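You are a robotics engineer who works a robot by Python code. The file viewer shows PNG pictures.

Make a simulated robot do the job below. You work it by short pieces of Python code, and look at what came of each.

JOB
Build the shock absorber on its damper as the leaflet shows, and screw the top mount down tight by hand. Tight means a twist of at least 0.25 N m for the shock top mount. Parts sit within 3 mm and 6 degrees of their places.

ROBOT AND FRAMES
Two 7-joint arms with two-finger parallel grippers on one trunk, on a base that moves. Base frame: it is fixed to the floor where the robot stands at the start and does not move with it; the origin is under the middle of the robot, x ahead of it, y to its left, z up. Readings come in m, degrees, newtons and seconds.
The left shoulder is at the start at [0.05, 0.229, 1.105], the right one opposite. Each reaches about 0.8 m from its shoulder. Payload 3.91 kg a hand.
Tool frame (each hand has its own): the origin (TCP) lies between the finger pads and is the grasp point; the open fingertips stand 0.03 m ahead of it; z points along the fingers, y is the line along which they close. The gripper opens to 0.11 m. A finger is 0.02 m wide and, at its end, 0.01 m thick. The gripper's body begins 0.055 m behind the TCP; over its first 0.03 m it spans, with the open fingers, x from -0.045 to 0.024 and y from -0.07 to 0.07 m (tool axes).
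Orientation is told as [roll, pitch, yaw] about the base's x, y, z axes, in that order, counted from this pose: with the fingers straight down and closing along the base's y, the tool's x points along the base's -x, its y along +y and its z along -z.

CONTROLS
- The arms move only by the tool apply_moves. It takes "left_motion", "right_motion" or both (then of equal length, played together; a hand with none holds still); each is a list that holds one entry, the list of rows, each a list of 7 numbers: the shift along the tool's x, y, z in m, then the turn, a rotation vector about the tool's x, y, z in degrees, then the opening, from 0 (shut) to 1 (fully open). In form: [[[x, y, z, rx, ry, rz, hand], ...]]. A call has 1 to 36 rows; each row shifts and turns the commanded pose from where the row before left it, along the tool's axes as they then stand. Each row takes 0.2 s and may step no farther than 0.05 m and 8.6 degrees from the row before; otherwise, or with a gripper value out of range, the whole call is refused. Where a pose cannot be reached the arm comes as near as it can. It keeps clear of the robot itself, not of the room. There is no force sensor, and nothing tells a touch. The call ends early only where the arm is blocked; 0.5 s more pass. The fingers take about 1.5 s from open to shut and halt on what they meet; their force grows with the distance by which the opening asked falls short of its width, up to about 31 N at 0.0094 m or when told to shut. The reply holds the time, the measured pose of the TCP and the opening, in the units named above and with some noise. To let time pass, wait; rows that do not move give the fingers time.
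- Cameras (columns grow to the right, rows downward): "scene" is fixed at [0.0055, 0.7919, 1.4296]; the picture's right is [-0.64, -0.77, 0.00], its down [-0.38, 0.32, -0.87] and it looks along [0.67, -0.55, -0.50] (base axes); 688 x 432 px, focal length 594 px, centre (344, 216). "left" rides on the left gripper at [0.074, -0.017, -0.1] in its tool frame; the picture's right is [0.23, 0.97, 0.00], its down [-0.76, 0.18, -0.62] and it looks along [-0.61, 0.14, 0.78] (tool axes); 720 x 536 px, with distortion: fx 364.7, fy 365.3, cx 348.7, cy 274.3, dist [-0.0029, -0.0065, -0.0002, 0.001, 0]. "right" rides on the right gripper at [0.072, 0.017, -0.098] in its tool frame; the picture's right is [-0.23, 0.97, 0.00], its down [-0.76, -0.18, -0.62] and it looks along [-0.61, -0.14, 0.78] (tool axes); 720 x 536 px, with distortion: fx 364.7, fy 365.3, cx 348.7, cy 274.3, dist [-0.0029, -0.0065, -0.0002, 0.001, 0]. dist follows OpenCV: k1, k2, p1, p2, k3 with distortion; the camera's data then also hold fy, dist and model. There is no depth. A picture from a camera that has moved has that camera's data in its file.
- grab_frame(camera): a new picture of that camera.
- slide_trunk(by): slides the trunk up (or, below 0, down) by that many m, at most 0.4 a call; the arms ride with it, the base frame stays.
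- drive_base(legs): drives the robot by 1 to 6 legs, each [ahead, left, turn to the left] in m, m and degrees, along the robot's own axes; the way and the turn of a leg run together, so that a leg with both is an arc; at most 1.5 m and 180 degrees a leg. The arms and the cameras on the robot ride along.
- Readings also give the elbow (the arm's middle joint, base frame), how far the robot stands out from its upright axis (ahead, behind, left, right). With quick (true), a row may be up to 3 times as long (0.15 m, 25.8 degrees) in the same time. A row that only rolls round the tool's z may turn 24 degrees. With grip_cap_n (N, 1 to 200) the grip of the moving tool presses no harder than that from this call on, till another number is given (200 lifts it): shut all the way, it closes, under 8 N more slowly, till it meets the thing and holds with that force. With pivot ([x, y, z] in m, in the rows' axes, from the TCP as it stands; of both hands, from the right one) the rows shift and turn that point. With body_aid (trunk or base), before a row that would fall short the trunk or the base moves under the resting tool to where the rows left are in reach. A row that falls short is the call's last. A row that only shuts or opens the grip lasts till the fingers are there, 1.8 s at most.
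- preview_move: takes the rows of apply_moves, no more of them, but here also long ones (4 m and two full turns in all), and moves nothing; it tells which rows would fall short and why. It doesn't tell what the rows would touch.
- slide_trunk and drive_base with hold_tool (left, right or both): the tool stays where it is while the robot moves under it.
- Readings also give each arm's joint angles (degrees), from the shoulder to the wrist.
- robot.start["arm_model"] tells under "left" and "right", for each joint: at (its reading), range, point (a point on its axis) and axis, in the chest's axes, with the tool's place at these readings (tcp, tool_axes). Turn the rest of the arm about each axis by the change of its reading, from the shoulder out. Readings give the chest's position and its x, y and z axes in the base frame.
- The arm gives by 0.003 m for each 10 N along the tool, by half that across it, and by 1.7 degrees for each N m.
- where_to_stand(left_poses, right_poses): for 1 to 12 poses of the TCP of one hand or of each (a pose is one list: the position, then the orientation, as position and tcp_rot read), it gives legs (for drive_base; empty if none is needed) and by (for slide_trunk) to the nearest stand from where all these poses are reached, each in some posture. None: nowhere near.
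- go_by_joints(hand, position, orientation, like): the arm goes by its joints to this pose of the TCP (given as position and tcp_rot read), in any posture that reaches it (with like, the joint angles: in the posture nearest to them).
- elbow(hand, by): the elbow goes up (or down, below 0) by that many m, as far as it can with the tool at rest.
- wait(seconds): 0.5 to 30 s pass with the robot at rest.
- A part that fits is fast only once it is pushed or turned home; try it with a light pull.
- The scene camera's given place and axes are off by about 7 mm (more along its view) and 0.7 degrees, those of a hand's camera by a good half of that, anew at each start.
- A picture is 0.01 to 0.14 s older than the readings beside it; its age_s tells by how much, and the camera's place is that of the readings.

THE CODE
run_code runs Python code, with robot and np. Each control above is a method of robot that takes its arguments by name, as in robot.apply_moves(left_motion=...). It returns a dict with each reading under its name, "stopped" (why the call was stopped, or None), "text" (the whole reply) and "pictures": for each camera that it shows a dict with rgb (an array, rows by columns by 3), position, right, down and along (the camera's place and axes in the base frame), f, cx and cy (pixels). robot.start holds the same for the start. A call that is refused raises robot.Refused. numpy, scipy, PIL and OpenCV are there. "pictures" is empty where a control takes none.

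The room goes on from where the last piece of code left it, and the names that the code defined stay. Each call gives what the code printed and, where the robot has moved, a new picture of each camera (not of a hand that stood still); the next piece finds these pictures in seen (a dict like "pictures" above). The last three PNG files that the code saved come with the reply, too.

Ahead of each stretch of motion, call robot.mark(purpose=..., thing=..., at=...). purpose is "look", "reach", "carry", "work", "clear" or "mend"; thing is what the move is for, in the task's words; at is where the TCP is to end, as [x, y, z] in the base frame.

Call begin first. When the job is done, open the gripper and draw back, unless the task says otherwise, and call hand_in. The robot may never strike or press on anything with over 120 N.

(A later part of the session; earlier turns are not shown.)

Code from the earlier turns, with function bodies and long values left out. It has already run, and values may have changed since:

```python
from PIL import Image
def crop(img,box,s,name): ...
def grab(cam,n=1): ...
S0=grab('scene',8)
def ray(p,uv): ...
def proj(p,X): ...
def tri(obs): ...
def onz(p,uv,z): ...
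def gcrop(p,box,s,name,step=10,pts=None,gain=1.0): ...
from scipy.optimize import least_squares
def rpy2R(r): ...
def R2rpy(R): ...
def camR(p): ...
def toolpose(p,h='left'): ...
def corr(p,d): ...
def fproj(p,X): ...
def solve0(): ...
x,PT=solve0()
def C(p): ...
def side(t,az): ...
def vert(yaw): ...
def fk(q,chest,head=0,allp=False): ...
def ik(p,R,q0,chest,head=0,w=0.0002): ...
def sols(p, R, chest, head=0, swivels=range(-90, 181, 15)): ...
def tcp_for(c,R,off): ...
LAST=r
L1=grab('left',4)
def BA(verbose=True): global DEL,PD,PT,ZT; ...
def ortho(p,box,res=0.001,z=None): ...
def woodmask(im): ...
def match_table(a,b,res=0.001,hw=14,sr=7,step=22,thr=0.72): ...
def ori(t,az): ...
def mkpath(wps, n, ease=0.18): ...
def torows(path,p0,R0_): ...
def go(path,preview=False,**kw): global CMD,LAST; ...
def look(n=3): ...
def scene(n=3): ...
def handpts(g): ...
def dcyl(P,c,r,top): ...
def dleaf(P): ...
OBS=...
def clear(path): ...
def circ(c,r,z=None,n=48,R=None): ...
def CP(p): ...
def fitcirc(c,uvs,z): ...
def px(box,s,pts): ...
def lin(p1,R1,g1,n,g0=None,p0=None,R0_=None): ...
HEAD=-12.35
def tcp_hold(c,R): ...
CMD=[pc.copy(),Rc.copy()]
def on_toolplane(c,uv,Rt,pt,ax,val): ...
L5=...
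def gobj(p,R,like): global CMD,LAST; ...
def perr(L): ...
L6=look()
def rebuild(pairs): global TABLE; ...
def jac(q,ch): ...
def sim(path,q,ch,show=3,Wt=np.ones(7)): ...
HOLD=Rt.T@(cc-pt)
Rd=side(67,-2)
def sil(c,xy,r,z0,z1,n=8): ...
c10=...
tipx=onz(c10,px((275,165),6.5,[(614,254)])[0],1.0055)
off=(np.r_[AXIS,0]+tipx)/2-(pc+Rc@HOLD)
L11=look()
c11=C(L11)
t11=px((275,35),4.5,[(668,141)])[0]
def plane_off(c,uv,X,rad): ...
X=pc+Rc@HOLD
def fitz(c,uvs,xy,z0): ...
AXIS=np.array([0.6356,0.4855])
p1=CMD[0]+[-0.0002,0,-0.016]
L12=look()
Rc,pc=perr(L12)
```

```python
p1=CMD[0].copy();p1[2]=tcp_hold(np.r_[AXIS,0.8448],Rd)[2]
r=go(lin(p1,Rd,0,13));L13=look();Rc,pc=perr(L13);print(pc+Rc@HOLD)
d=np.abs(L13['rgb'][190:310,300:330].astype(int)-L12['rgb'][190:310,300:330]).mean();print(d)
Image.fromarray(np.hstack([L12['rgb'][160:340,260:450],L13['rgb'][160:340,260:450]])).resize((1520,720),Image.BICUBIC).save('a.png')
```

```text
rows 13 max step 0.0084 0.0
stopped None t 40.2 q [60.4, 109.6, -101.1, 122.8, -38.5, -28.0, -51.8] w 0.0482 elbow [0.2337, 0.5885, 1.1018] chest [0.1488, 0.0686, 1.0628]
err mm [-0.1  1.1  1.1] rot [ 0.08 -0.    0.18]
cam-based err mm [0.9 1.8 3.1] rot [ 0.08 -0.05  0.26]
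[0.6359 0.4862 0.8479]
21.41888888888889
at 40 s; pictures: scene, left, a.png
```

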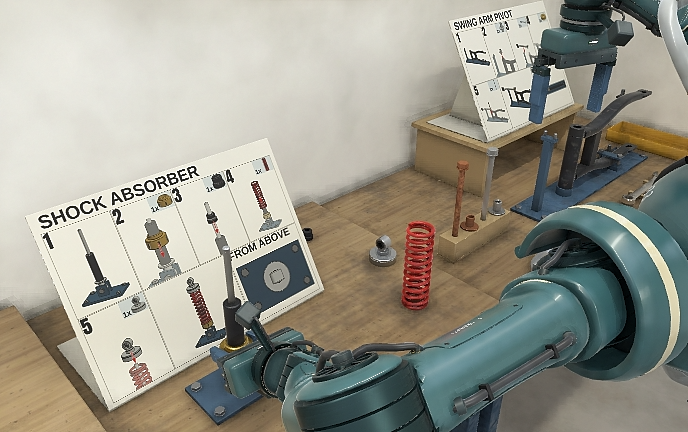

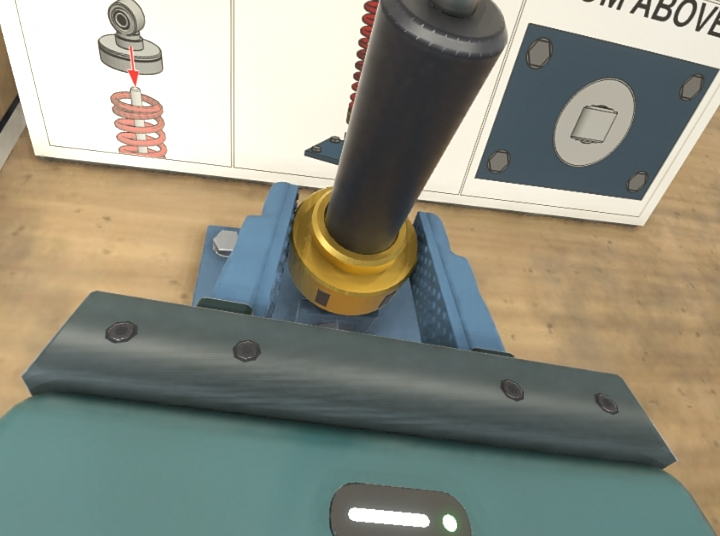

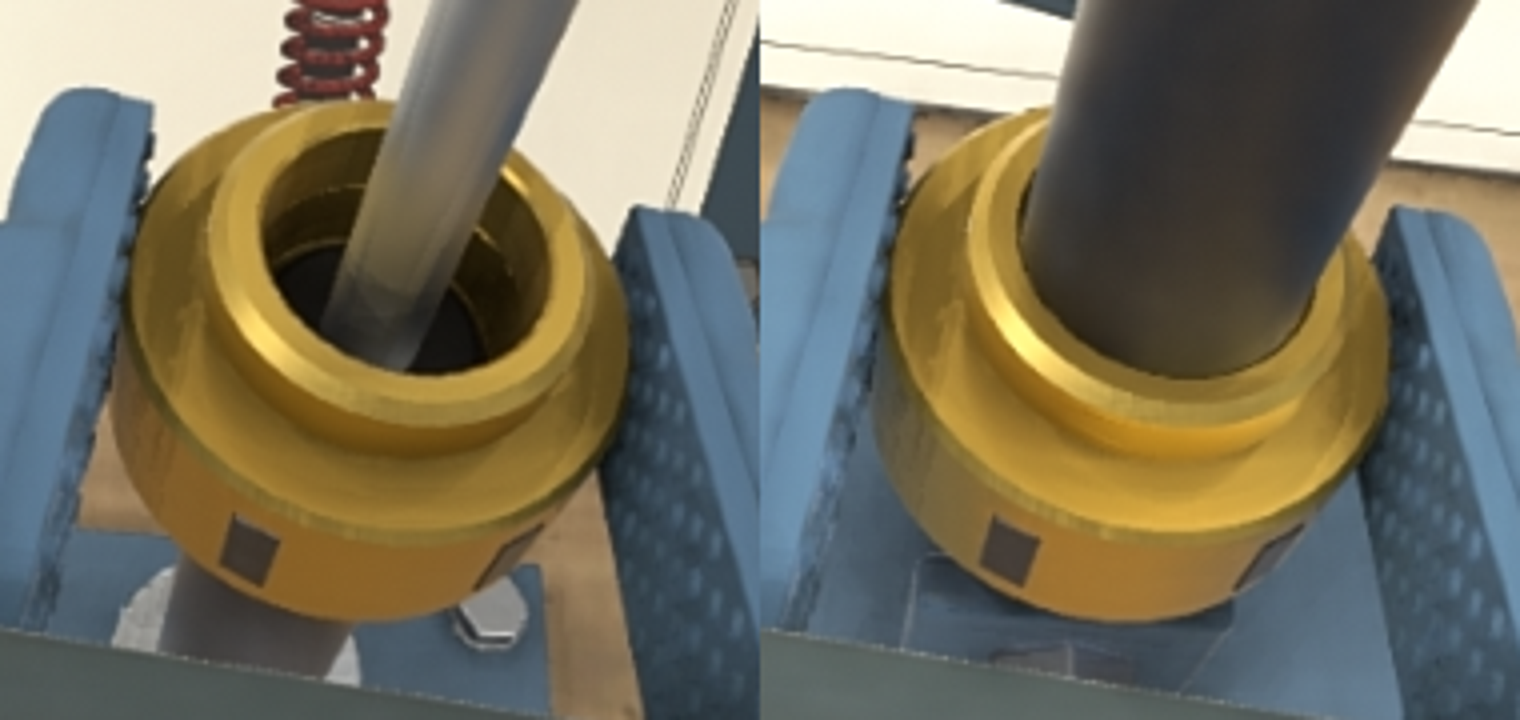

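```python
def armclear(qs,ch):
    out={}
    for q in qs:
        ps=fk(q,np.array(ch),HEAD,True)[2]
        P=np.array([ps[3]+(ps[5]-ps[3])*u for u in np.linspace(0,1,12)]+[ps[1]+(ps[3]-ps[1])*u for u in np.linspace(0,1,8)])
        d={k:dcyl(P,*v) for k,v in OBS.items()};d['leaf']=dleaf(P)
        d['rhand']=np.linalg.norm(P-np.array(LAST['right_position'])-[0,0,0.08],axis=1).min()-0.09
        for k in d: out[k]=min(out.get(k,9),d[k]-0.06)
    return {k:round(float(v),3) for k,v in out.items()}
OBS['collar']=(AXIS,0.025,0.847)
Rb=side(33,0);BUMP=PT['bump'].copy()
pgb=tcp_for([BUMP[0],BUMP[1],0.771],Rb,0.020);preb=pgb+[-0.012,0,0.05]
p0=CMD[0].copy()
rel=[(p0,Rd,0.66)]
path=mkpath([(0,p0,67,-2,0.66),(0.17,p0+[-0.048,0,0.035],66,-2,0.66),(0.27,p0+[-0.04,-0.05,0.065],62,-4,0.62),(0.5,[0.69,0.29,0.965],44,-10,0.5),(0.76,[0.81,0.168,0.93],35,-3,0.45),(1,preb,33,0,0.45)],28)
print(clear(path[3:]));qs=sim(path,LAST['left_joint angles'],LAST['chest position']);print(armclear(qs,LAST['chest position']))
print([ (p.round(3),clear([(p,R,g)])['body'],clear([(p,R,g)])['collar']) for p,R,g in path[:10]])
r=go(rel+path,True)
```

```text
{'spring': 0.065, 'rod': 0.016, 'body': 0.008, 'mount': 0.065, 'rust': 0.16, 'collar': 0.014, 'leaf': 0.022, 'table': 0.049}
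3 [  61.  115. -103.  127.  -42.  -28.  -50.] E [0.21 0.59 1.11] err 0.0
6 [ 59. 122. -99. 132. -40. -24. -51.] E [0.18 0.58 1.14] err 0.0
9 [ 37. 122. -70. 141. -10. -29. -66.] E [0.22 0.57 1.19] err 0.0
12 [ -0. 131. -18. 136.  34. -27. -80.] E [0.32 0.51 1.26] err 0.0
15 [-22. 146.   5. 120.  69. -22. -95.] E [0.4  0.43 1.29] err 0.0
18 [ -44.  146.   31.  102.   84.  -39. -107.] E [0.47 0.4  1.24] err 0.0
21 [ -63.  147.   51.   84.   83.  -51. -115.] E [0.52 0.38 1.17] err 0.0
24 [ -65.  147.   47.   81.   85.  -47. -116.] E [0.52 0.38 1.16] err 0.0473
27 [ -65.  147.   42.   81.   85.  -43. -115.] E [0.52 0.38 1.16] err 0.0809
28 [ -65.  147.   42.   81.   85.  -42. -115.] E [0.52 0.38 1.16] err 0.0851
max joint step [13.5  9.  19.1  6.4 15.8  6.1 10.8]
{'spring': 0.101, 'rod': 0.121, 'body': 0.113, 'mount': 0.184, 'rust': 0.2, 'collar': 0.115, 'leaf': 0.09, 'rhand': 0.171}
[(array([0.617, 0.485, 0.839]), 0.021, 0.01), (array([0.609, 0.485, 0.842]), 0.021, 0.01), (array([0.598, 0.485, 0.847]), 0.021, 0.01), (array([0.586, 0.485, 0.854]), 0.025, 0.014), (array([0.577, 0.485, 0.863]), 0.029, 0.022), (array([0.574, 0.485, 0.873]), 0.031, 0.026), (array([0.576, 0.471, 0.885]), 0.02, 0.022), (array([0.58 , 0.445, 0.898]), 0.008, 0.029), (array([0.587, 0.421, 0.91 ]), 0.014, 0.041), (array([0.602, 0.395, 0.925]), 0.038, 0.059)]
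rows 29 max step 0.0383 4.0
left hand would fall short: row 23, 24, 25, 26, 27, 28, 29 (row 23: joint 1, 2 at its end (1 is at the shoulder); short by 0.011 m and 0.0 degrees; another posture of the arm reaches the last pose; with body_aid the robot looks for a place from which the rows are in reach)
at 40 s; pictures: scene
```

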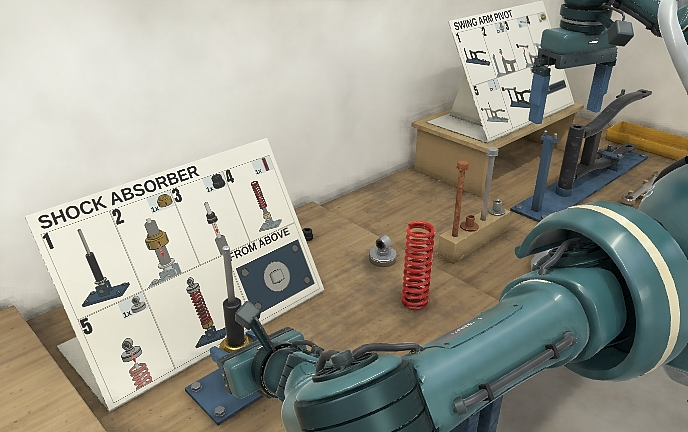

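```python
q=LAST['left_joint angles'];ch=np.array(LAST['chest position'])
path=mkpath([(0,p0,67,-2,0.66),(0.17,p0+[-0.06,0,0.0],66,-2,0.66),(0.3,p0+[-0.056,-0.07,0.0],64,-6,0.62),(0.5,[0.63,0.30,0.84],58,-15,0.5),(0.76,[0.76,0.19,0.88],42,-12,0.45),(1,preb,33,0,0.45)],28)
print(clear(path[3:]));qs=sim(path,q,ch)
pa=mkpath([(0,p0,67,-2,0.66),(0.5,p0+[-0.058,0,0.015],66,-2,0.66),(1,[0.585,0.39,0.90],60,-6,0.45)],10)
print(clear(pa[3:]));qs=sim(pa,q,ch,5);qa=qs[-1]
for pre_ in(preb,preb+[-0.02,0,0.04]):
  d,rs=sols(pre_,Rb,ch,HEAD,range(60,121,15))
  for sw,q2,m,E in rs:
    if q2[5]<0:
        qq=[qa+(q2-qa)*u for u in np.linspace(0,1,15)];pp=[(*fk(x_,ch,HEAD),0.45) for x_ in qq]
        print(sw,q2.round(),clear(pp),pp[7][0],min(armclear(qq,ch).values()))
```

```text
{'spring': 0.001, 'rod': 0.031, 'body': 0.023, 'mount': 0.058, 'rust': 0.165, 'collar': 0.012, 'leaf': 0.015, 'table': 0.049}
3 [  62.  114. -106.  127.  -45.  -29.  -48.] E [0.21 0.59 1.11] err 0.0
6 [  62.  119. -109.  130.  -50.  -29.  -45.] E [0.19 0.58 1.12] err 0.0
9 [  56.  113. -103.  138.  -37.  -36.  -59.] E [0.22 0.59 1.12] err 0.0
12 [ 53. 101. -92. 139. -16. -39. -78.] E [0.28 0.59 1.09] err 0.0
15 [ 57.  84. -83. 134.  11. -48. -99.] E [0.36 0.57 1.04] err 0.0
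18 [  69.   66.  -79.  121.   36.  -62. -114.] E [0.44 0.52 1.01] err 0.0
21 [  75.   52.  -78.  102.   48.  -67. -123.] E [0.49 0.46 1.01] err 0.0
24 [  78.   38.  -78.   78.   53.  -68. -129.] E [0.53 0.4  1.01] err 0.0
27 [  78.   27.  -79.   58.   54.  -65. -133.] E [0.55 0.34 1.01] err 0.0
28 [  78.   26.  -78.   55.   55.  -64. -134.] E [0.55 0.34 1.01] err 0.0
max joint step [4.  6.1 4.5 8.6 9.4 4.7 8. ]
{'spring': 0.175, 'rod': 0.028, 'body': 0.02, 'mount': 0.289, 'rust': 0.415, 'collar': 0.02, 'leaf': 0.137, 'table': 0.068}
5 [  61.  121. -106.  132.  -47.  -27.  -47.] E [0.18 0.58 1.13] err 0.0
10 [ 39. 117. -71. 144.  -5. -35. -74.] E [0.24 0.58 1.16] err 0.001
max joint step [ 6.6  3.  11.2  3.8 12.4  2.9  7.4]
60 [  69.   22.  -57.   55.   40.  -71. -141.] {'spring': 0.111, 'rod': -0.005, 'body': -0.013, 'mount': 0.065, 'rust': 0.172, 'collar': 0.024, 'leaf': 0.0, 'table': 0.049} [0.817  0.3914 0.8713] 0.026
75 [  76.   25.  -73.   55.   51.  -66. -136.] {'spring': 0.106, 'rod': -0.005, 'body': -0.011, 'mount': 0.065, 'rust': 0.172, 'collar': 0.002, 'leaf': 0.0, 'table': 0.034} [0.8008 0.3894 0.834 ] 0.024
90 [  83.   26.  -90.   55.   63.  -60. -131.] {'spring': 0.1, 'rod': -0.003, 'body': -0.011, 'mount': 0.056, 'rust': 0.172, 'collar': -0.015, 'leaf': 0.0, 'table': -0.001} [0.7825 0.3809 0.798 ] 0.021
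105 [  91.   25. -107.   55.   74.  -54. -128.] {'spring': 0.092, 'rod': -0.0, 'body': -0.008, 'mount': 0.046, 'rust': 0.172, 'collar': -0.012, 'leaf': 0.0, 'table': -0.038} [0.7617 0.3655 0.7628] 0.018
120 [  97.   22. -123.   55.   87.  -47. -127.] {'spring': 0.083, 'rod': 0.006, 'body': -0.002, 'mount': 0.036, 'rust': 0.172, 'collar': -0.013, 'leaf': 0.0, 'table': -0.073} [0.7374 0.3444 0.7286] 0.016
60 [  70.   26.  -56.   64.   41.  -78. -138.] {'spring': 0.115, 'rod': 0.0, 'body': -0.004, 'mount': 0.091, 'rust': 0.163, 'collar': 0.032, 'leaf': 0.0, 'table': 0.087} [0.8027 0.3842 0.8873] 0.036
75 [  78.   29.  -73.   64.   52.  -73. -132.] {'spring': 0.11, 'rod': -0.003, 'body': -0.007, 'mount': 0.084, 'rust': 0.163, 'collar': 0.006, 'leaf': 0.0, 'table': 0.063} [0.7883 0.3831 0.8534] 0.034
90 [  87.   30.  -90.   64.   63.  -66. -128.] {'spring': 0.103, 'rod': -0.001, 'body': -0.007, 'mount': 0.073, 'rust': 0.163, 'collar': -0.006, 'leaf': 0.0, 'table': 0.028} [0.7724 0.3739 0.8206] 0.035
105 [  96.   29. -107.   64.   74.  -58. -124.] {'spring': 0.094, 'rod': 0.006, 'body': -0.002, 'mount': 0.056, 'rust': 0.163, 'collar': -0.003, 'leaf': 0.0, 'table': -0.007} [0.7547 0.3558 0.7884] 0.039
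120 [ 104.   26. -124.   64.   86.  -50. -123.] {'spring': 0.082, 'rod': 0.013, 'body': 0.005, 'mount': 0.037, 'rust': 0.163, 'collar': -0.004, 'leaf': 0.0, 'table': -0.042} [0.7338 0.3302 0.757 ] 0.043
at 40 s; pictures: none, as the robot has not moved
```

```python
Rb=side(33,-4);pgb=tcp_for([BUMP[0],BUMP[1],0.771],Rb,0.020);preb=pgb+[-0.012,0,0.05]
best=None;rng=np.random.default_rng(0)
x0=np.array([0.70,0.235,0.905,47,-25,0.80,0.165,0.90,37,-10])
def mk(x): return mkpath([(0,p0,67,-2,0.66),(0.17,p0+[-0.062,0,0.0],66,-2,0.66),(0.3,p0+[-0.058,-0.075,0.0],64,-6,0.62),(0.44,[0.605,0.325,0.845],59,-15,0.52),(0.62,x[:3],x[3],x[4],0.45),(0.8,x[5:8],x[8],x[9],0.45),(1,preb,33,-4,0.45)],28)
for i in range(60):
    x=x0 if best is None else best[1]+rng.normal(size=10)*[.008,.008,.008,2,3,.008,.005,.008,1,2]
    c=clear(mk(x)[9:]);sc=min(c['spring'],c['leaf'],c['mount'],0.035)
    if best is None or sc>best[0]+1e-4: best=(sc,x,c)
print(best);path=mk(best[1]);print(clear(path[3:]));qs=sim(path,q,ch);print(armclear(qs,ch))
r=go(rel+path,True)
```

```text
(0.017, array([  0.6899,   0.2471,   0.9158,  48.5626, -24.2066,   0.7975,
         0.1723,   0.9157,  38.8016,  -7.3698]), {'spring': 0.025, 'rod': 0.06, 'body': 0.052, 'mount': 0.062, 'rust': 0.165, 'collar': 0.041, 'leaf': 0.017, 'table': 0.049})
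{'spring': 0.025, 'rod': 0.033, 'body': 0.025, 'mount': 0.062, 'rust': 0.165, 'collar': 0.014, 'leaf': 0.017, 'table': 0.049}
3 [  62.  114. -106.  127.  -45.  -29.  -48.] E [0.21 0.59 1.11] err 0.0
6 [  62.  119. -110.  130.  -51.  -29.  -45.] E [0.19 0.58 1.12] err 0.0
9 [  56.  112. -103.  139.  -37.  -37.  -60.] E [0.23 0.59 1.12] err 0.0
12 [ 53. 100. -90. 140. -11. -39. -82.] E [0.28 0.59 1.09] err 0.0
15 [  60.   89.  -73.  134.   35.  -43. -119.] E [0.34 0.58 1.05] err 0.0
18 [  69.   69.  -69.  119.   53.  -61. -133.] E [0.43 0.53 1.02] err 0.0
21 [  76.   46.  -71.   97.   50.  -76. -126.] E [0.51 0.44 1.01] err 0.0
24 [  77.   35.  -72.   74.   52.  -72. -133.] E [0.54 0.38 1.01] err 0.0
27 [  76.   27.  -73.   58.   53.  -66. -139.] E [0.54 0.34 1.  ] err 0.0
28 [  75.   26.  -73.   55.   53.  -65. -140.] E [0.54 0.34 1.  ] err 0.0
max joint step [ 4.5  8.5  5.9  8.  17.3  7.1 14. ]
{'spring': 0.068, 'rod': 0.066, 'body': 0.095, 'mount': 0.136, 'rust': 0.182, 'collar': 0.115, 'leaf': 0.055, 'rhand': 0.185}
rows 29 max step 0.0347 5.8
every row is in reach
at 40 s; pictures: scene
```

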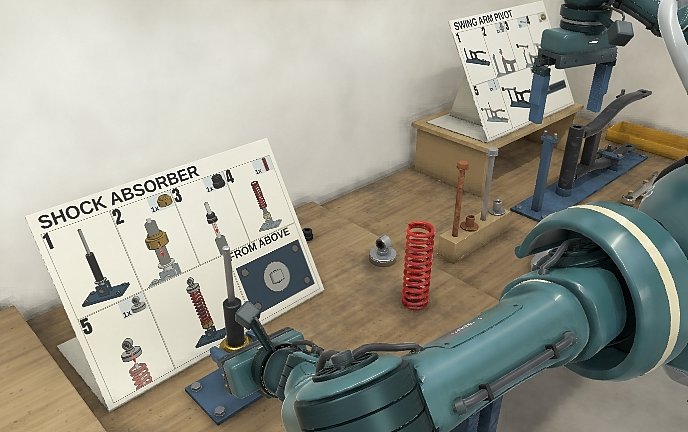

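```python
robot.mark(purpose='reach',thing='black bump stop',at=[float(v) for v in pgb])
r=go(rel+path);L14=look(5);perr(L14);S14=scene(5)
gcrop(S14,(190,230,290,400),6,'a.png',10,pts=fproj(C(S14),np.r_[circ(AXIS,0.025,0.816,24),circ(AXIS,0.0133,0.845,12)]))
uv=fproj(C(L14),BUMP)[0];bx=(int(uv[0])-45,int(uv[1])-45,int(uv[0])+45,int(uv[1])+45);print(uv,bx)
gcrop(L14,bx,11,'b.png',10,gain=1.8)
```

```text
rows 29 max step 0.0347 5.8
stopped None t 46.9 q [74.8, 25.9, -71.6, 54.9, 51.9, -64.9, -140.8] w 0.0504 elbow [0.5449, 0.3379, 0.9988] chest [0.1481, 0.0682, 1.0655]
err mm [ 0.2 -0.8 -0.5] rot [ 0.08 -0.01 -0.05]
cam-based err mm [-0.2  0.9  0.7] rot [ 0.32 -0.05  0.01]
[349.3713 207.4467] (304, 162, 394, 252)
at 47 s; pictures: scene, left, a.png, b.png
```

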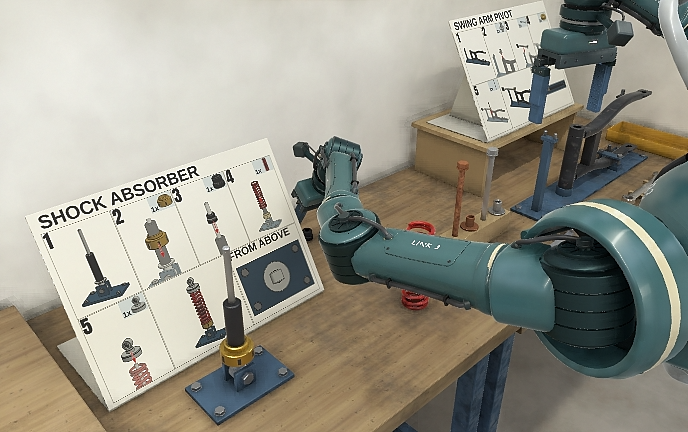

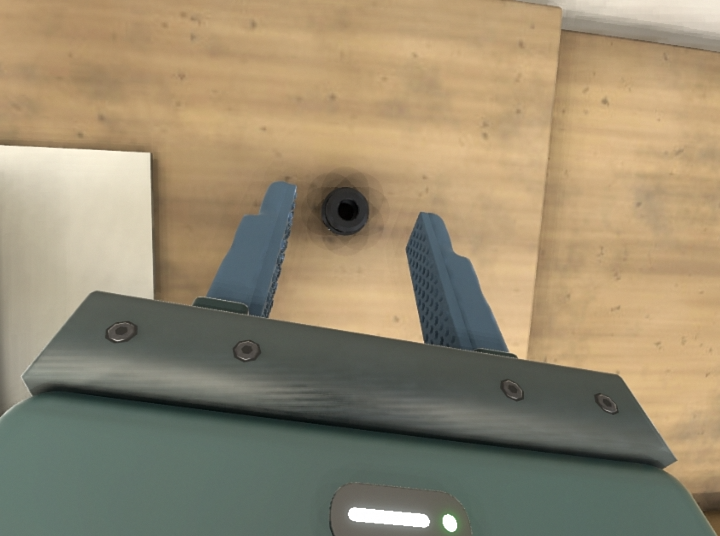

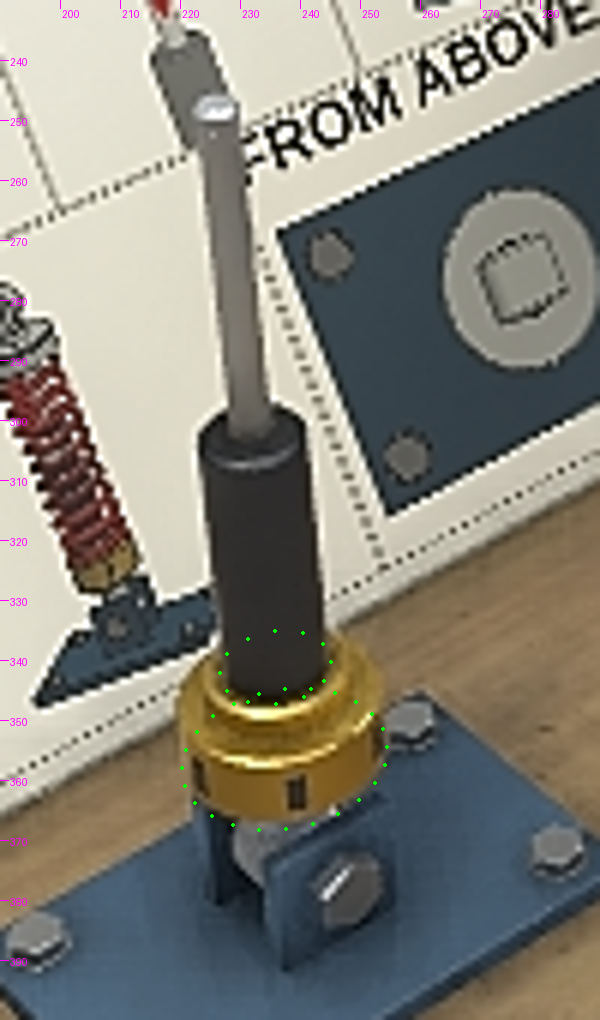

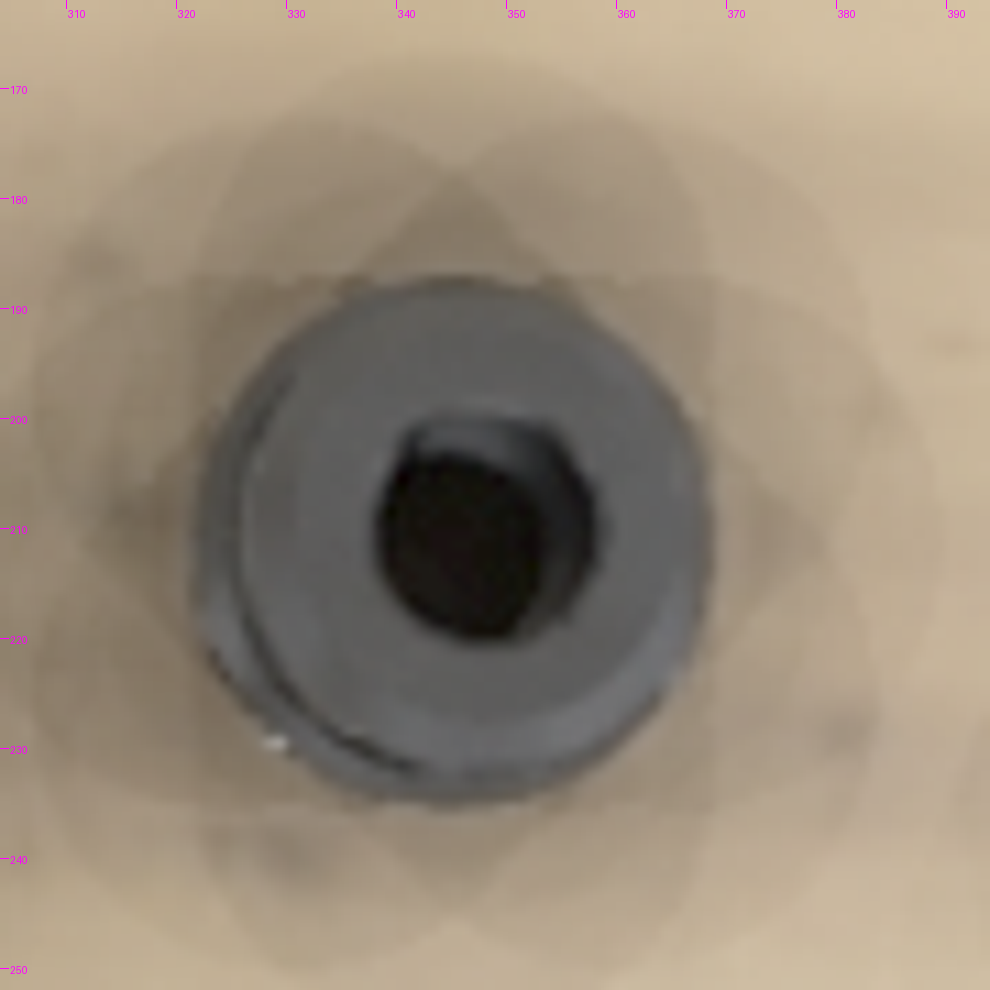

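```python
c14=C(L14)
B=tri([(c14,(348.3,209.9)),(CP(L6),(491.2,31.2)),(CP(L5),(467.6,190.3))]);print(B)
print(onz(c14,(348.3,209.9),0.781))
b=(304,162)
print('bore',fitcirc(c14,px(b,11,[(374,520),(405,440),(480,410),(565,440),(600,530),(565,612),(490,645),(405,610)]),0.781))
print('upper',fitcirc(c14,px(b,11,[(240,520),(290,380),(712,510),(690,650),(480,775),(330,720),(640,360)]),0.778))
print('lower',fitcirc(c14,px(b,11,[(193,560),(215,440),(300,325),(450,276),(230,690),(350,788),(460,808),(580,772)]),0.766))
c6=CP(L6);bxy=B[0][:2]
def zr(uvs): return fitz(c6,px((360,0),6,uvs),bxy,0.77)
print('foot',zr([(648,295),(665,330),(700,358),(745,370),(790,355),(815,312)]))
print('ring top',zr([(672,240),(678,268),(715,297),(770,315),(810,308)]))
print('upper bottom',zr([(692,243),(715,268),(760,290),(800,292)]))
print('upper top',zr([(722,175),(728,205),(775,235),(820,243),(845,225)]))
gcrop(L6,(455,15,515,70),16,'a.png',10,gain=1.8,pts=fproj(c6,np.r_[circ(bxy,0.0123,0.7585,24),circ(bxy,0.0123,0.7665,24),circ(bxy,0.0105,0.779,24)]))
```

```text
(array([0.9141, 0.1564, 0.7818]), [0.3, 0.4, 0.5])
[0.9139 0.1562 0.781 ]
bore (array([0.9139, 0.1562, 0.0053]), np.float64(0.00012))
upper (array([0.9137, 0.1563, 0.0111]), np.float64(0.00016))
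lower (array([0.9139, 0.1563, 0.0129]), np.float64(0.00021))
foot (array([0.7628, 0.0157]), np.float64(0.002306470363340401))
ring top (array([0.769 , 0.0124]), np.float64(0.000718395538028712))
upper bottom (array([0.7717, 0.0109]), np.float64(0.00029484647144041587))
upper top (array([0.7674, 0.0247]), np.float64(0.007843345621105006))
at 47 s; pictures: a.png
```

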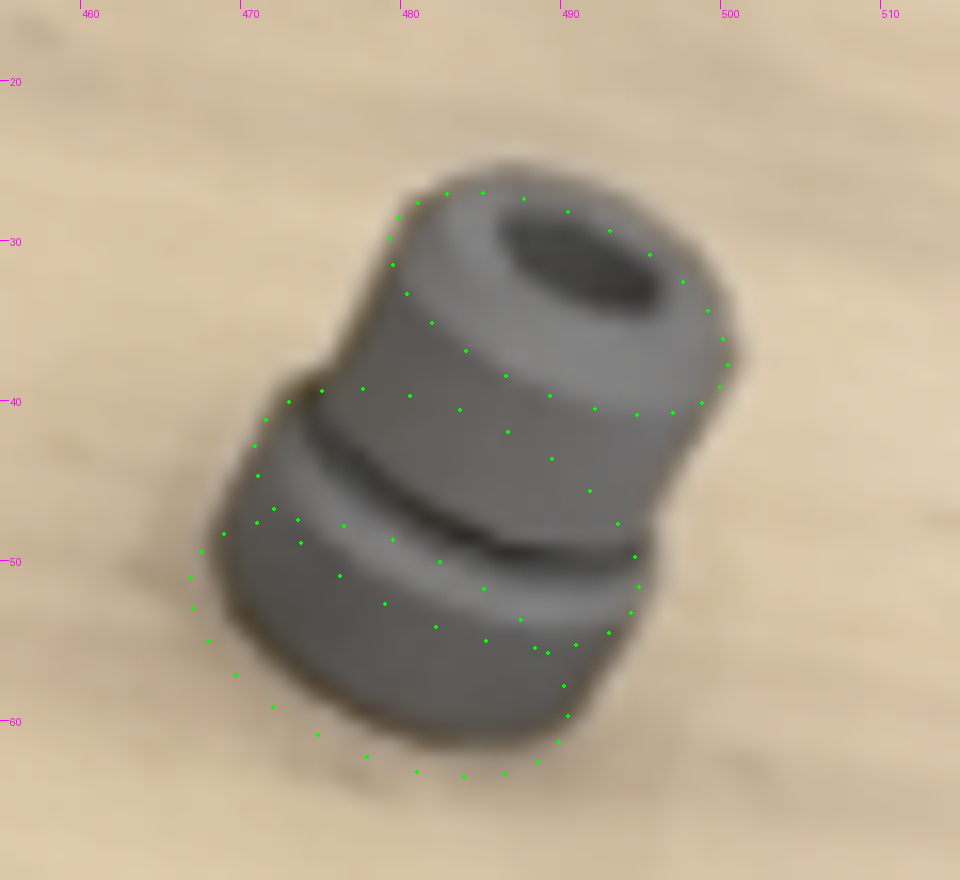

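```python
bxy=np.array([0.9139,0.1562]);hdir=np.array([np.cos(np.radians(-4)),np.sin(np.radians(-4)),0])
corner=np.r_[bxy,0.7598]+0.0045*hdir
pgb=corner-Rb@np.array([-0.0093,0,0.03])-np.array([0,0.0005,0.0003]);print(pgb)
path=lin(pgb,Rb,0.40,6,0.45);print(clear(path))
r=go(path,True)
if 'every row' in r['text']:
    r=go(path+[(pgb,Rb,0.40),(pgb,Rb,0.0)]);L15=look();perr(L15)
    if not r['stopped']:
        r=go(lin(pgb+[-0.004,0,0.02],Rb,0,3));L16=look();perr(L16)
        im=np.hstack([L15['rgb'][170:290,295:415],L16['rgb'][170:290,295:415]]);gcrop(im,(0,0,240,120),6,'a.png',0,gain=1.8)
```

```text
[0.9099 0.156  0.7897]
{'spring': 0.117, 'rod': 0.295, 'body': 0.288, 'mount': 0.047, 'rust': 0.178, 'collar': 0.282, 'leaf': 0.016, 'table': 0.001}
rows 6 max step 0.0104 0.0
every row is in reach
rows 8 max step 0.0104 0.0
stopped None t 49.0 q [72.1, 20.0, -71.4, 41.8, 51.9, -56.8, -146.0] w 0.0247 elbow [0.546, 0.3072, 0.9779] chest [0.1479, 0.068, 1.0655]
err mm [-0.2  0.5  1.3] rot [-0.01 -0.1  -0.2 ]
cam-based err mm [0.3 1.3 2.8] rot [ 0.06 -0.18 -0.13]
rows 3 max step 0.0083 0.0
stopped None t 50.0 q [73.2, 21.7, -71.1, 45.7, 51.8, -59.8, -144.6] w 0.0247 elbow [0.5423, 0.3145, 0.9844] chest [0.1481, 0.0681, 1.0655]
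err mm [ 0.5  0.4 -0.4] rot [ 0.08 -0.01 -0.25]
cam-based err mm [ 0.9 -0.1 -0.3] rot [ 0.19 -0.02 -0.14]
at 50 s; pictures: scene, left, a.png
```

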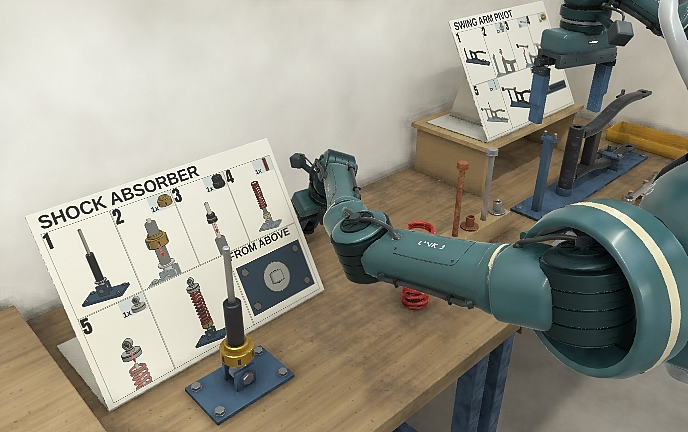

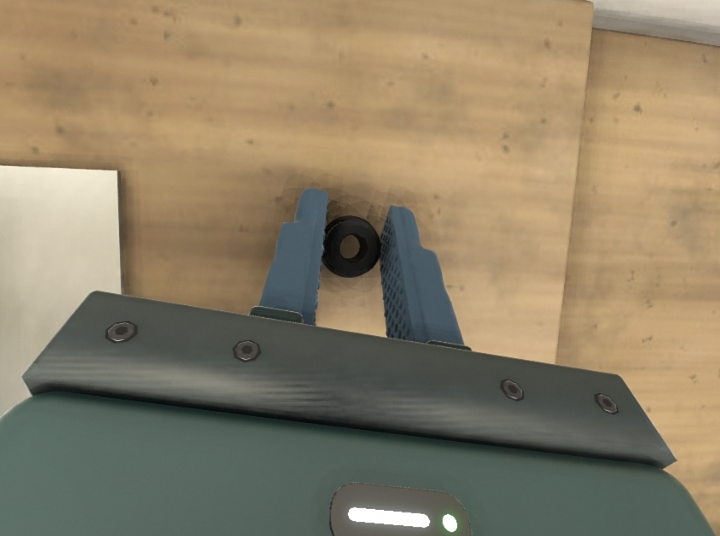

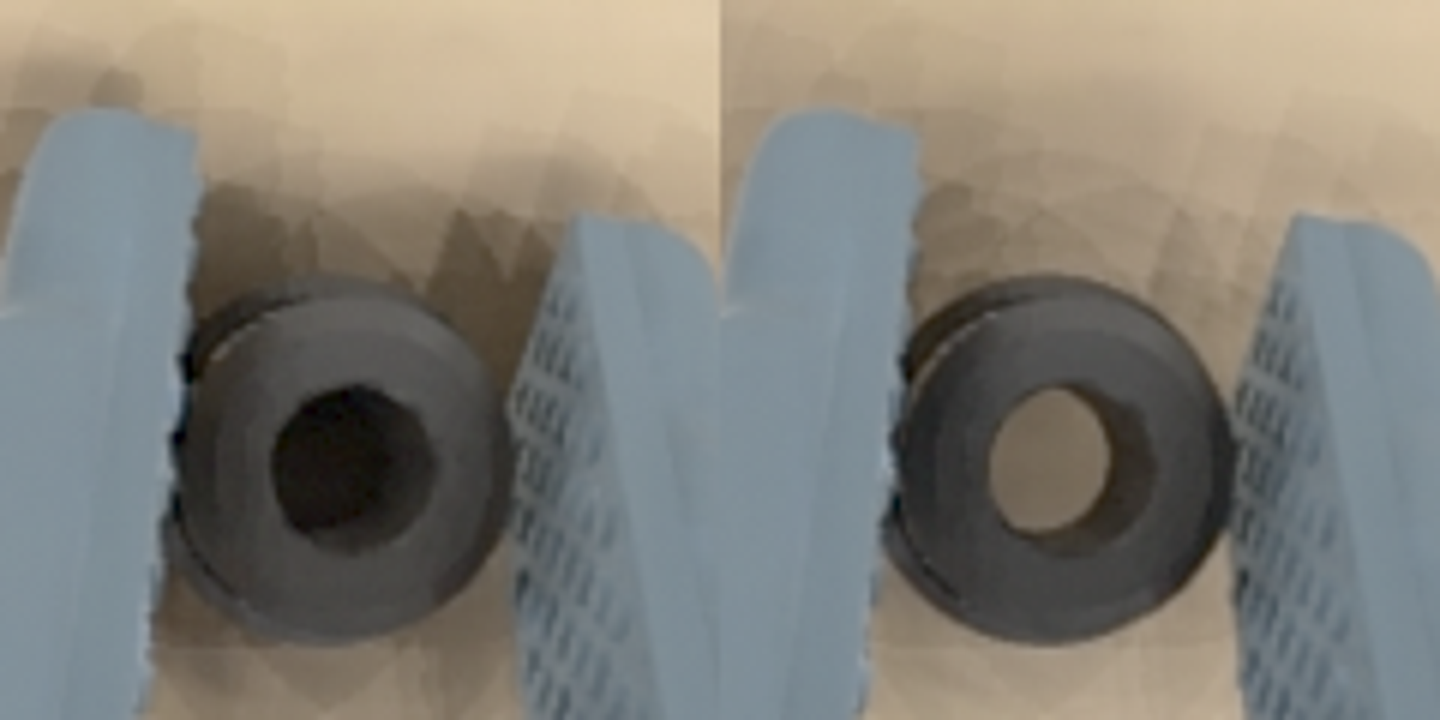

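```python
c15=C(L15);Rt,pt=toolpose(L15)
TOPPX=(353.9,248.3);BOTPX=(347.9,246.7)
for zt_ in(0.782,0.7835):
    a=onz(c15,TOPPX,zt_);b_=onz(c15,BOTPX,zt_-0.022);print(a,b_,Rt.T@(a-pt),Rt.T@(b_-pt))
print('bore r',fitcirc(c15,px((295,170),6,[(272,465),(353,384),(437,469),(353,555)]),0.783))
HTOP=Rt.T@(onz(c15,TOPPX,0.783)-pt);HOLD=Rt.T@(onz(c15,BOTPX,0.761)-pt);print(HTOP,HOLD)
Re=side(33,10);p0=CMD[0].copy()
hov=np.r_[AXIS,1.0065+0.012]
path=mkpath([(0,p0,33,-4,0),(0.25,[0.85,0.155,0.90],33,-4,0),(0.55,[0.73,0.235,1.01],33,-3,0),(0.8,[0.65,0.40,1.06],33,5,0),(1,tcp_hold(hov,Re),33,10,0)],28)
print(clear([(p,R,0.23) for p,R,g in path]));qs=sim(path,LAST['left_joint angles'],LAST['chest position']);print(armclear(qs,LAST['chest position']))
pd_=lin(tcp_hold(np.r_[AXIS,0.916],Re),Re,0,9,None,*path[-1][:2]);print(clear([(p,R,0.23) for p,R,g in pd_]));_=sim(pd_,qs[-1],LAST['chest position'])
r=go(path,True)
```

```text
[0.9144 0.1569 0.782 ] [0.9143 0.1567 0.76  ] [-0.0023  0.0002  0.0111] [-0.0144  0.0004  0.0295]
[0.9144 0.1571 0.7835] [0.9143 0.1568 0.7615] [-0.0014 -0.      0.0099] [-0.0135  0.0002  0.0282]
bore r (array([0.9144, 0.1569, 0.0053]), np.float64(6e-05))
[-0.0017  0.      0.0103] [-0.0138  0.0003  0.0286]
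{'spring': 0.103, 'rod': 0.016, 'body': 0.104, 'mount': 0.055, 'rust': 0.159, 'collar': 0.172, 'leaf': 0.016, 'table': 0.024}
3 [  74.   25.  -71.   52.   52.  -63. -142.] E [0.54 0.33 0.99] err 0.0
6 [  76.   30.  -70.   65.   52.  -71. -137.] E [0.54 0.36 1.01] err 0.0
9 [  78.   35.  -69.   78.   53.  -79. -132.] E [0.54 0.38 1.02] err 0.0
12 [  81.   44.  -66.   93.   57.  -88. -128.] E [0.52 0.43 1.04] err 0.0
15 [  83.   54.  -62.  106.   64.  -94. -127.] E [0.49 0.48 1.05] err 0.0
18 [  84.   68.  -57.  114.   72.  -97. -128.] E [0.43 0.53 1.06] err 0.0
21 [  85.   84.  -53.  116.   79.  -96. -135.] E [0.36 0.57 1.07] err 0.0
24 [  84.   93.  -54.  115.   81.  -92. -140.] E [0.31 0.58 1.08] err 0.0
27 [  83.   98.  -55.  114.   82.  -89. -143.] E [0.29 0.59 1.08] err 0.0
28 [  83.   98.  -55.  113.   82.  -89. -144.] E [0.29 0.59 1.08] err 0.0
max joint step [0.8 5.6 1.9 5.3 2.9 2.9 2.3]
{'spring': 0.052, 'rod': 0.069, 'body': 0.105, 'mount': 0.111, 'rust': 0.182, 'collar': 0.147, 'leaf': 0.041, 'rhand': 0.161}
{'spring': 0.249, 'rod': 0.006, 'body': 0.002, 'mount': 0.375, 'rust': 0.479, 'collar': 0.07, 'leaf': 0.135, 'table': 0.158}
3 [  81.  101.  -60.  116.   81.  -82. -142.] E [0.27 0.59 1.08] err 0.0
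6 [  78.  104.  -66.  118.   78.  -74. -140.] E [0.26 0.59 1.09] err 0.0
9 [  76.  105.  -70.  120.   75.  -68. -138.] E [0.26 0.59 1.09] err 0.0
max joint step [1.  1.1 2.  1.  1.2 2.9 0.8]
rows 28 max step 0.0357 1.6
every row is in reach
at 50 s; pictures: scene
```

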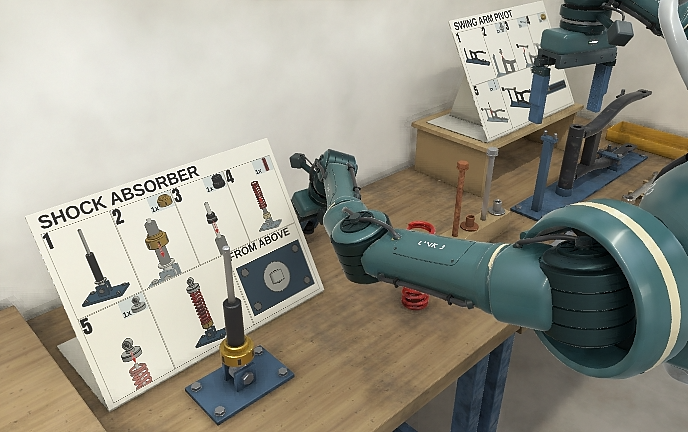

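```python
Re=side(33,4)
hov=np.r_[AXIS,1.0125];ph=tcp_hold(hov,Re)
path=mkpath([(0,p0,33,-4,0),(0.23,[0.85,0.155,0.90],33,-4,0),(0.52,[0.73,0.235,1.01],33,-3,0),(0.76,[0.65,0.40,1.065],33,2,0),(0.92,ph+[0,-0.004,0.014],33,4,0),(1,ph,33,4,0)],30)
print(clear([(p,R,0.23) for p,R,g in path]),[(p+R@HOLD).round(3) for p,R,g in path[-9:]])
robot.mark(purpose='carry',thing='black bump stop',at=[float(v) for v in tcp_hold(np.r_[AXIS,0.9165],Re)])
r=go(path);L17=look(5);Rc,pc=perr(L17);c17=C(L17);print(pc+Rc@HOLD)
gcrop(L17,(310,205,395,290),12,'a.png',10,gain=1.5,pts=fproj(c17,np.r_[circ(pc+Rc@HOLD,0.0053,n=24),circ(np.r_[AXIS,1.0065],0.004,n=12)]))
```

```text
{'spring': 0.102, 'rod': 0.011, 'body': 0.098, 'mount': 0.055, 'rust': 0.159, 'collar': 0.166, 'leaf': 0.016, 'table': 0.024} [array([0.653, 0.405, 1.033]), array([0.646, 0.429, 1.033]), array([0.641, 0.453, 1.031]), array([0.637, 0.472, 1.029]), array([0.636, 0.482, 1.026]), array([0.636, 0.484, 1.023]), array([0.636, 0.485, 1.018]), array([0.636, 0.485, 1.015]), array([0.636, 0.485, 1.012])]
rows 30 max step 0.0347 1.0
stopped None t 56.3 q [83.5, 99.7, -56.8, 112.7, 85.2, -85.4, -150.7] w 0.0245 elbow [0.2791, 0.5897, 1.0762] chest [0.1469, 0.0674, 1.0618]
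err mm [-0.9 -0.9 -0.4] rot [-0.08 -0.11  0.05]
cam-based err mm [-0.6 -1.   0.7] rot [-0.09 -0.15 -0.03]
[0.635  0.4844 1.0133]
at 56 s; pictures: scene, left, a.png
```

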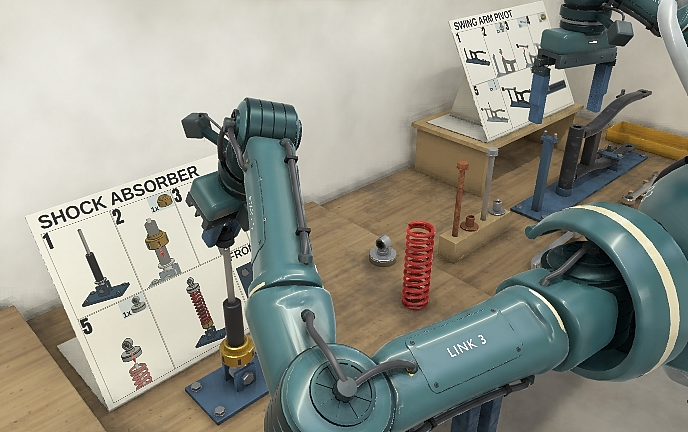

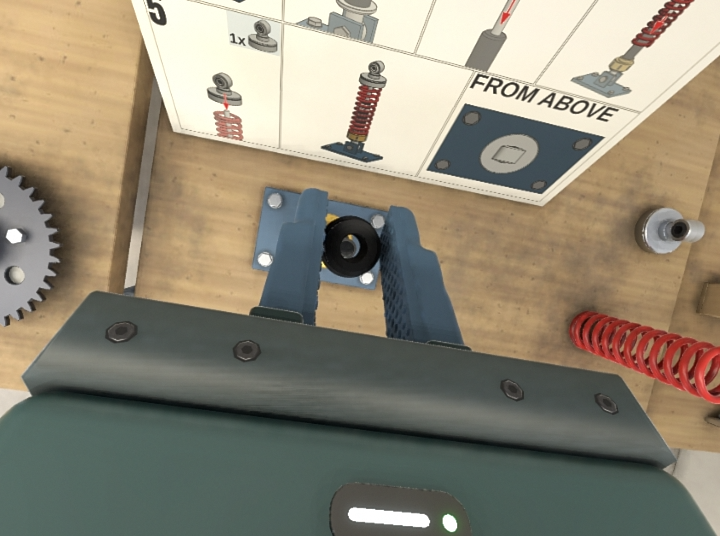

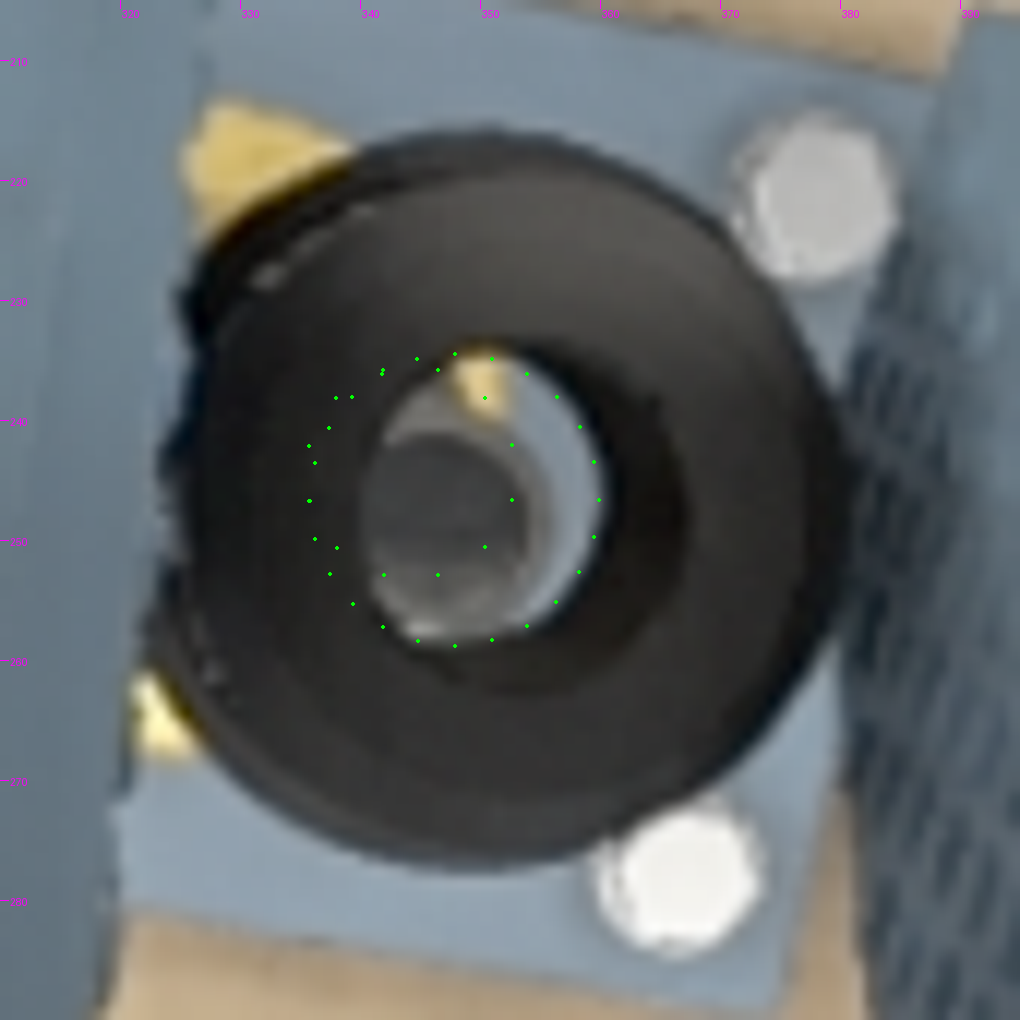

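```python
b=(310,205)
tipw=onz(c17,px(b,12,[(426,533)])[0],1.0065);bw=onz(c17,px(b,12,[(457,498)])[0],(pc+Rc@HOLD)[2]);off=tipw-bw;print(tipw,bw,off)
print('bolts seen',px(b,12,[(825,197),(685,880)]),'pred',fproj(c17,np.array([PT['b_far_r'],PT['b_near_r']])))
p1=CMD[0]+[off[0],off[1],-0.0035]
r=go(lin(p1,Re,0,3));L18=look(5);Rc,pc=perr(L18);c18=C(L18);print(pc+Rc@HOLD)
cen=pc+Rc@HOLD
gcrop(L18,(325,222,375,272),20,'a.png',10,gain=1.6,pts=fproj(c18,np.r_[circ(cen,0.0053,n=24),circ(cen,0.004,1.0065,n=12)]))
```

```text
[0.6335 0.4843 1.0065] [0.6352 0.4844 1.0133] [-0.0016 -0.     -0.0068]
bolts seen [(378.75, 221.41666666666666), (367.0833333333333, 278.3333333333333)] pred [[377.8743 219.8578]
 [366.6416 276.5061]]
rows 3 max step 0.0016 0.0
stopped None t 57.0 q [83.1, 100.3, -57.4, 113.3, 85.2, -84.4, -150.5] w 0.0245 elbow [0.279, 0.5915, 1.0798] chest [0.1469, 0.0674, 1.0618]
err mm [-0.1 -1.5 -0.5] rot [-0.08 -0.11  0.05]
cam-based err mm [ 0.6 -0.9  0.6] rot [-0.09 -0.16  0.03]
[0.6347 0.4845 1.0097]
at 57 s; pictures: scene, left, a.png
```

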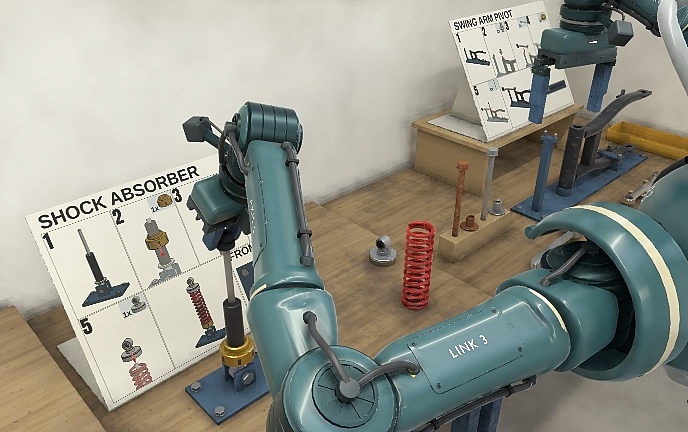

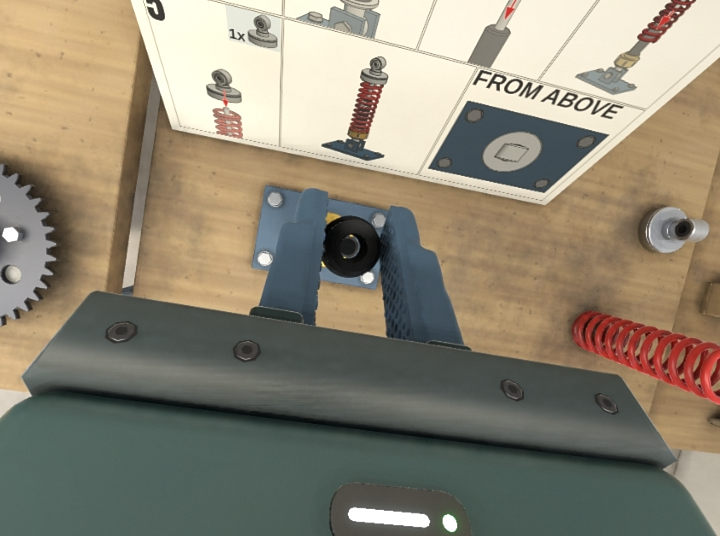

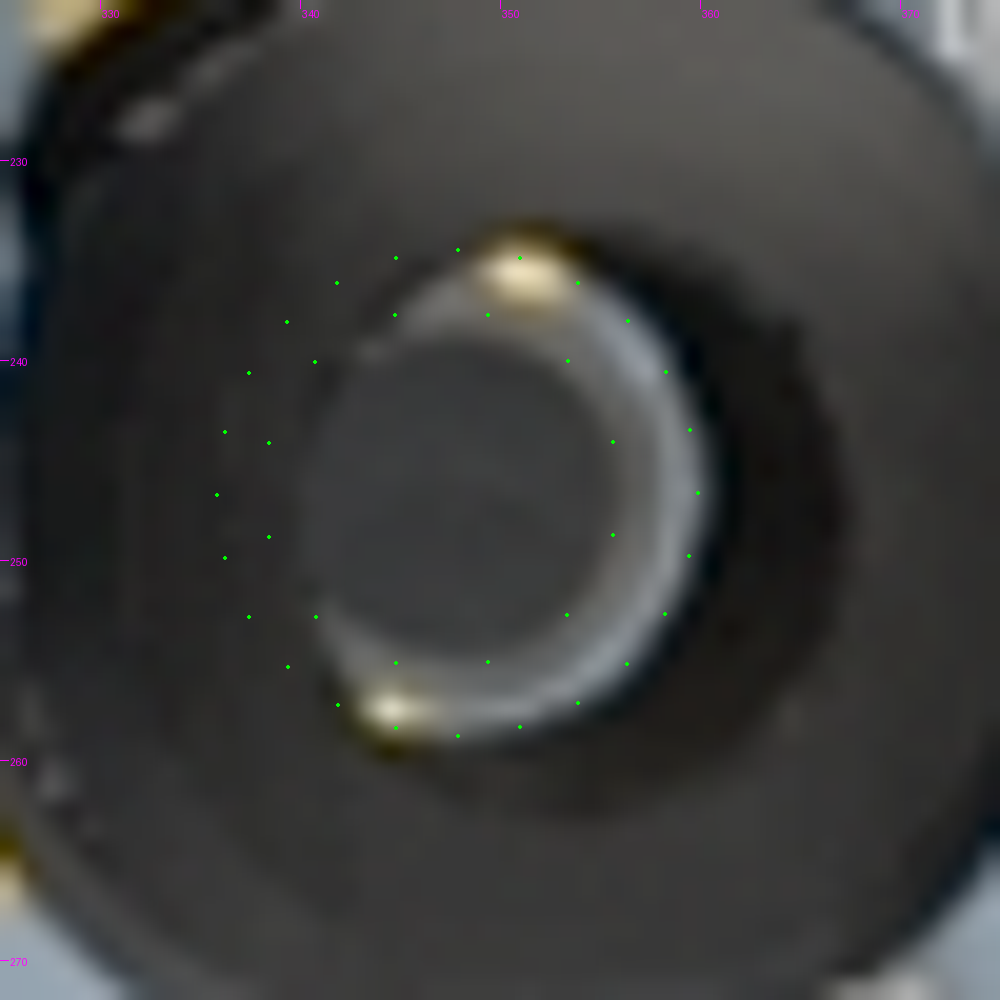

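```python
p1=CMD[0]+[-0.0002,-0.0002,-0.016]
r=go(lin(p1,Re,0,6));L19=look(4);Rc,pc=perr(L19);print(pc+Rc@HOLD)
im=np.hstack([L18['rgb'][195:295,300:400],L19['rgb'][195:295,300:400]]);gcrop(im,(0,0,200,100),7,'a.png',0,gain=1.6)
```

```text
rows 6 max step 0.0033 0.0
stopped None t 58.5 q [81.9, 101.8, -59.4, 114.7, 84.6, -81.0, -149.9] w 0.0245 elbow [0.2672, 0.5931, 1.0784] chest [0.1469, 0.0674, 1.0618]
err mm [-0.5 -0.5 -0.1] rot [ 0.01 -0.1   0.  ]
cam-based err mm [ 1.2 -0.8  0.8] rot [-0.06 -0.13  0.12]
[0.635  0.4845 0.9938]
at 59 s; pictures: scene, left, a.png
```

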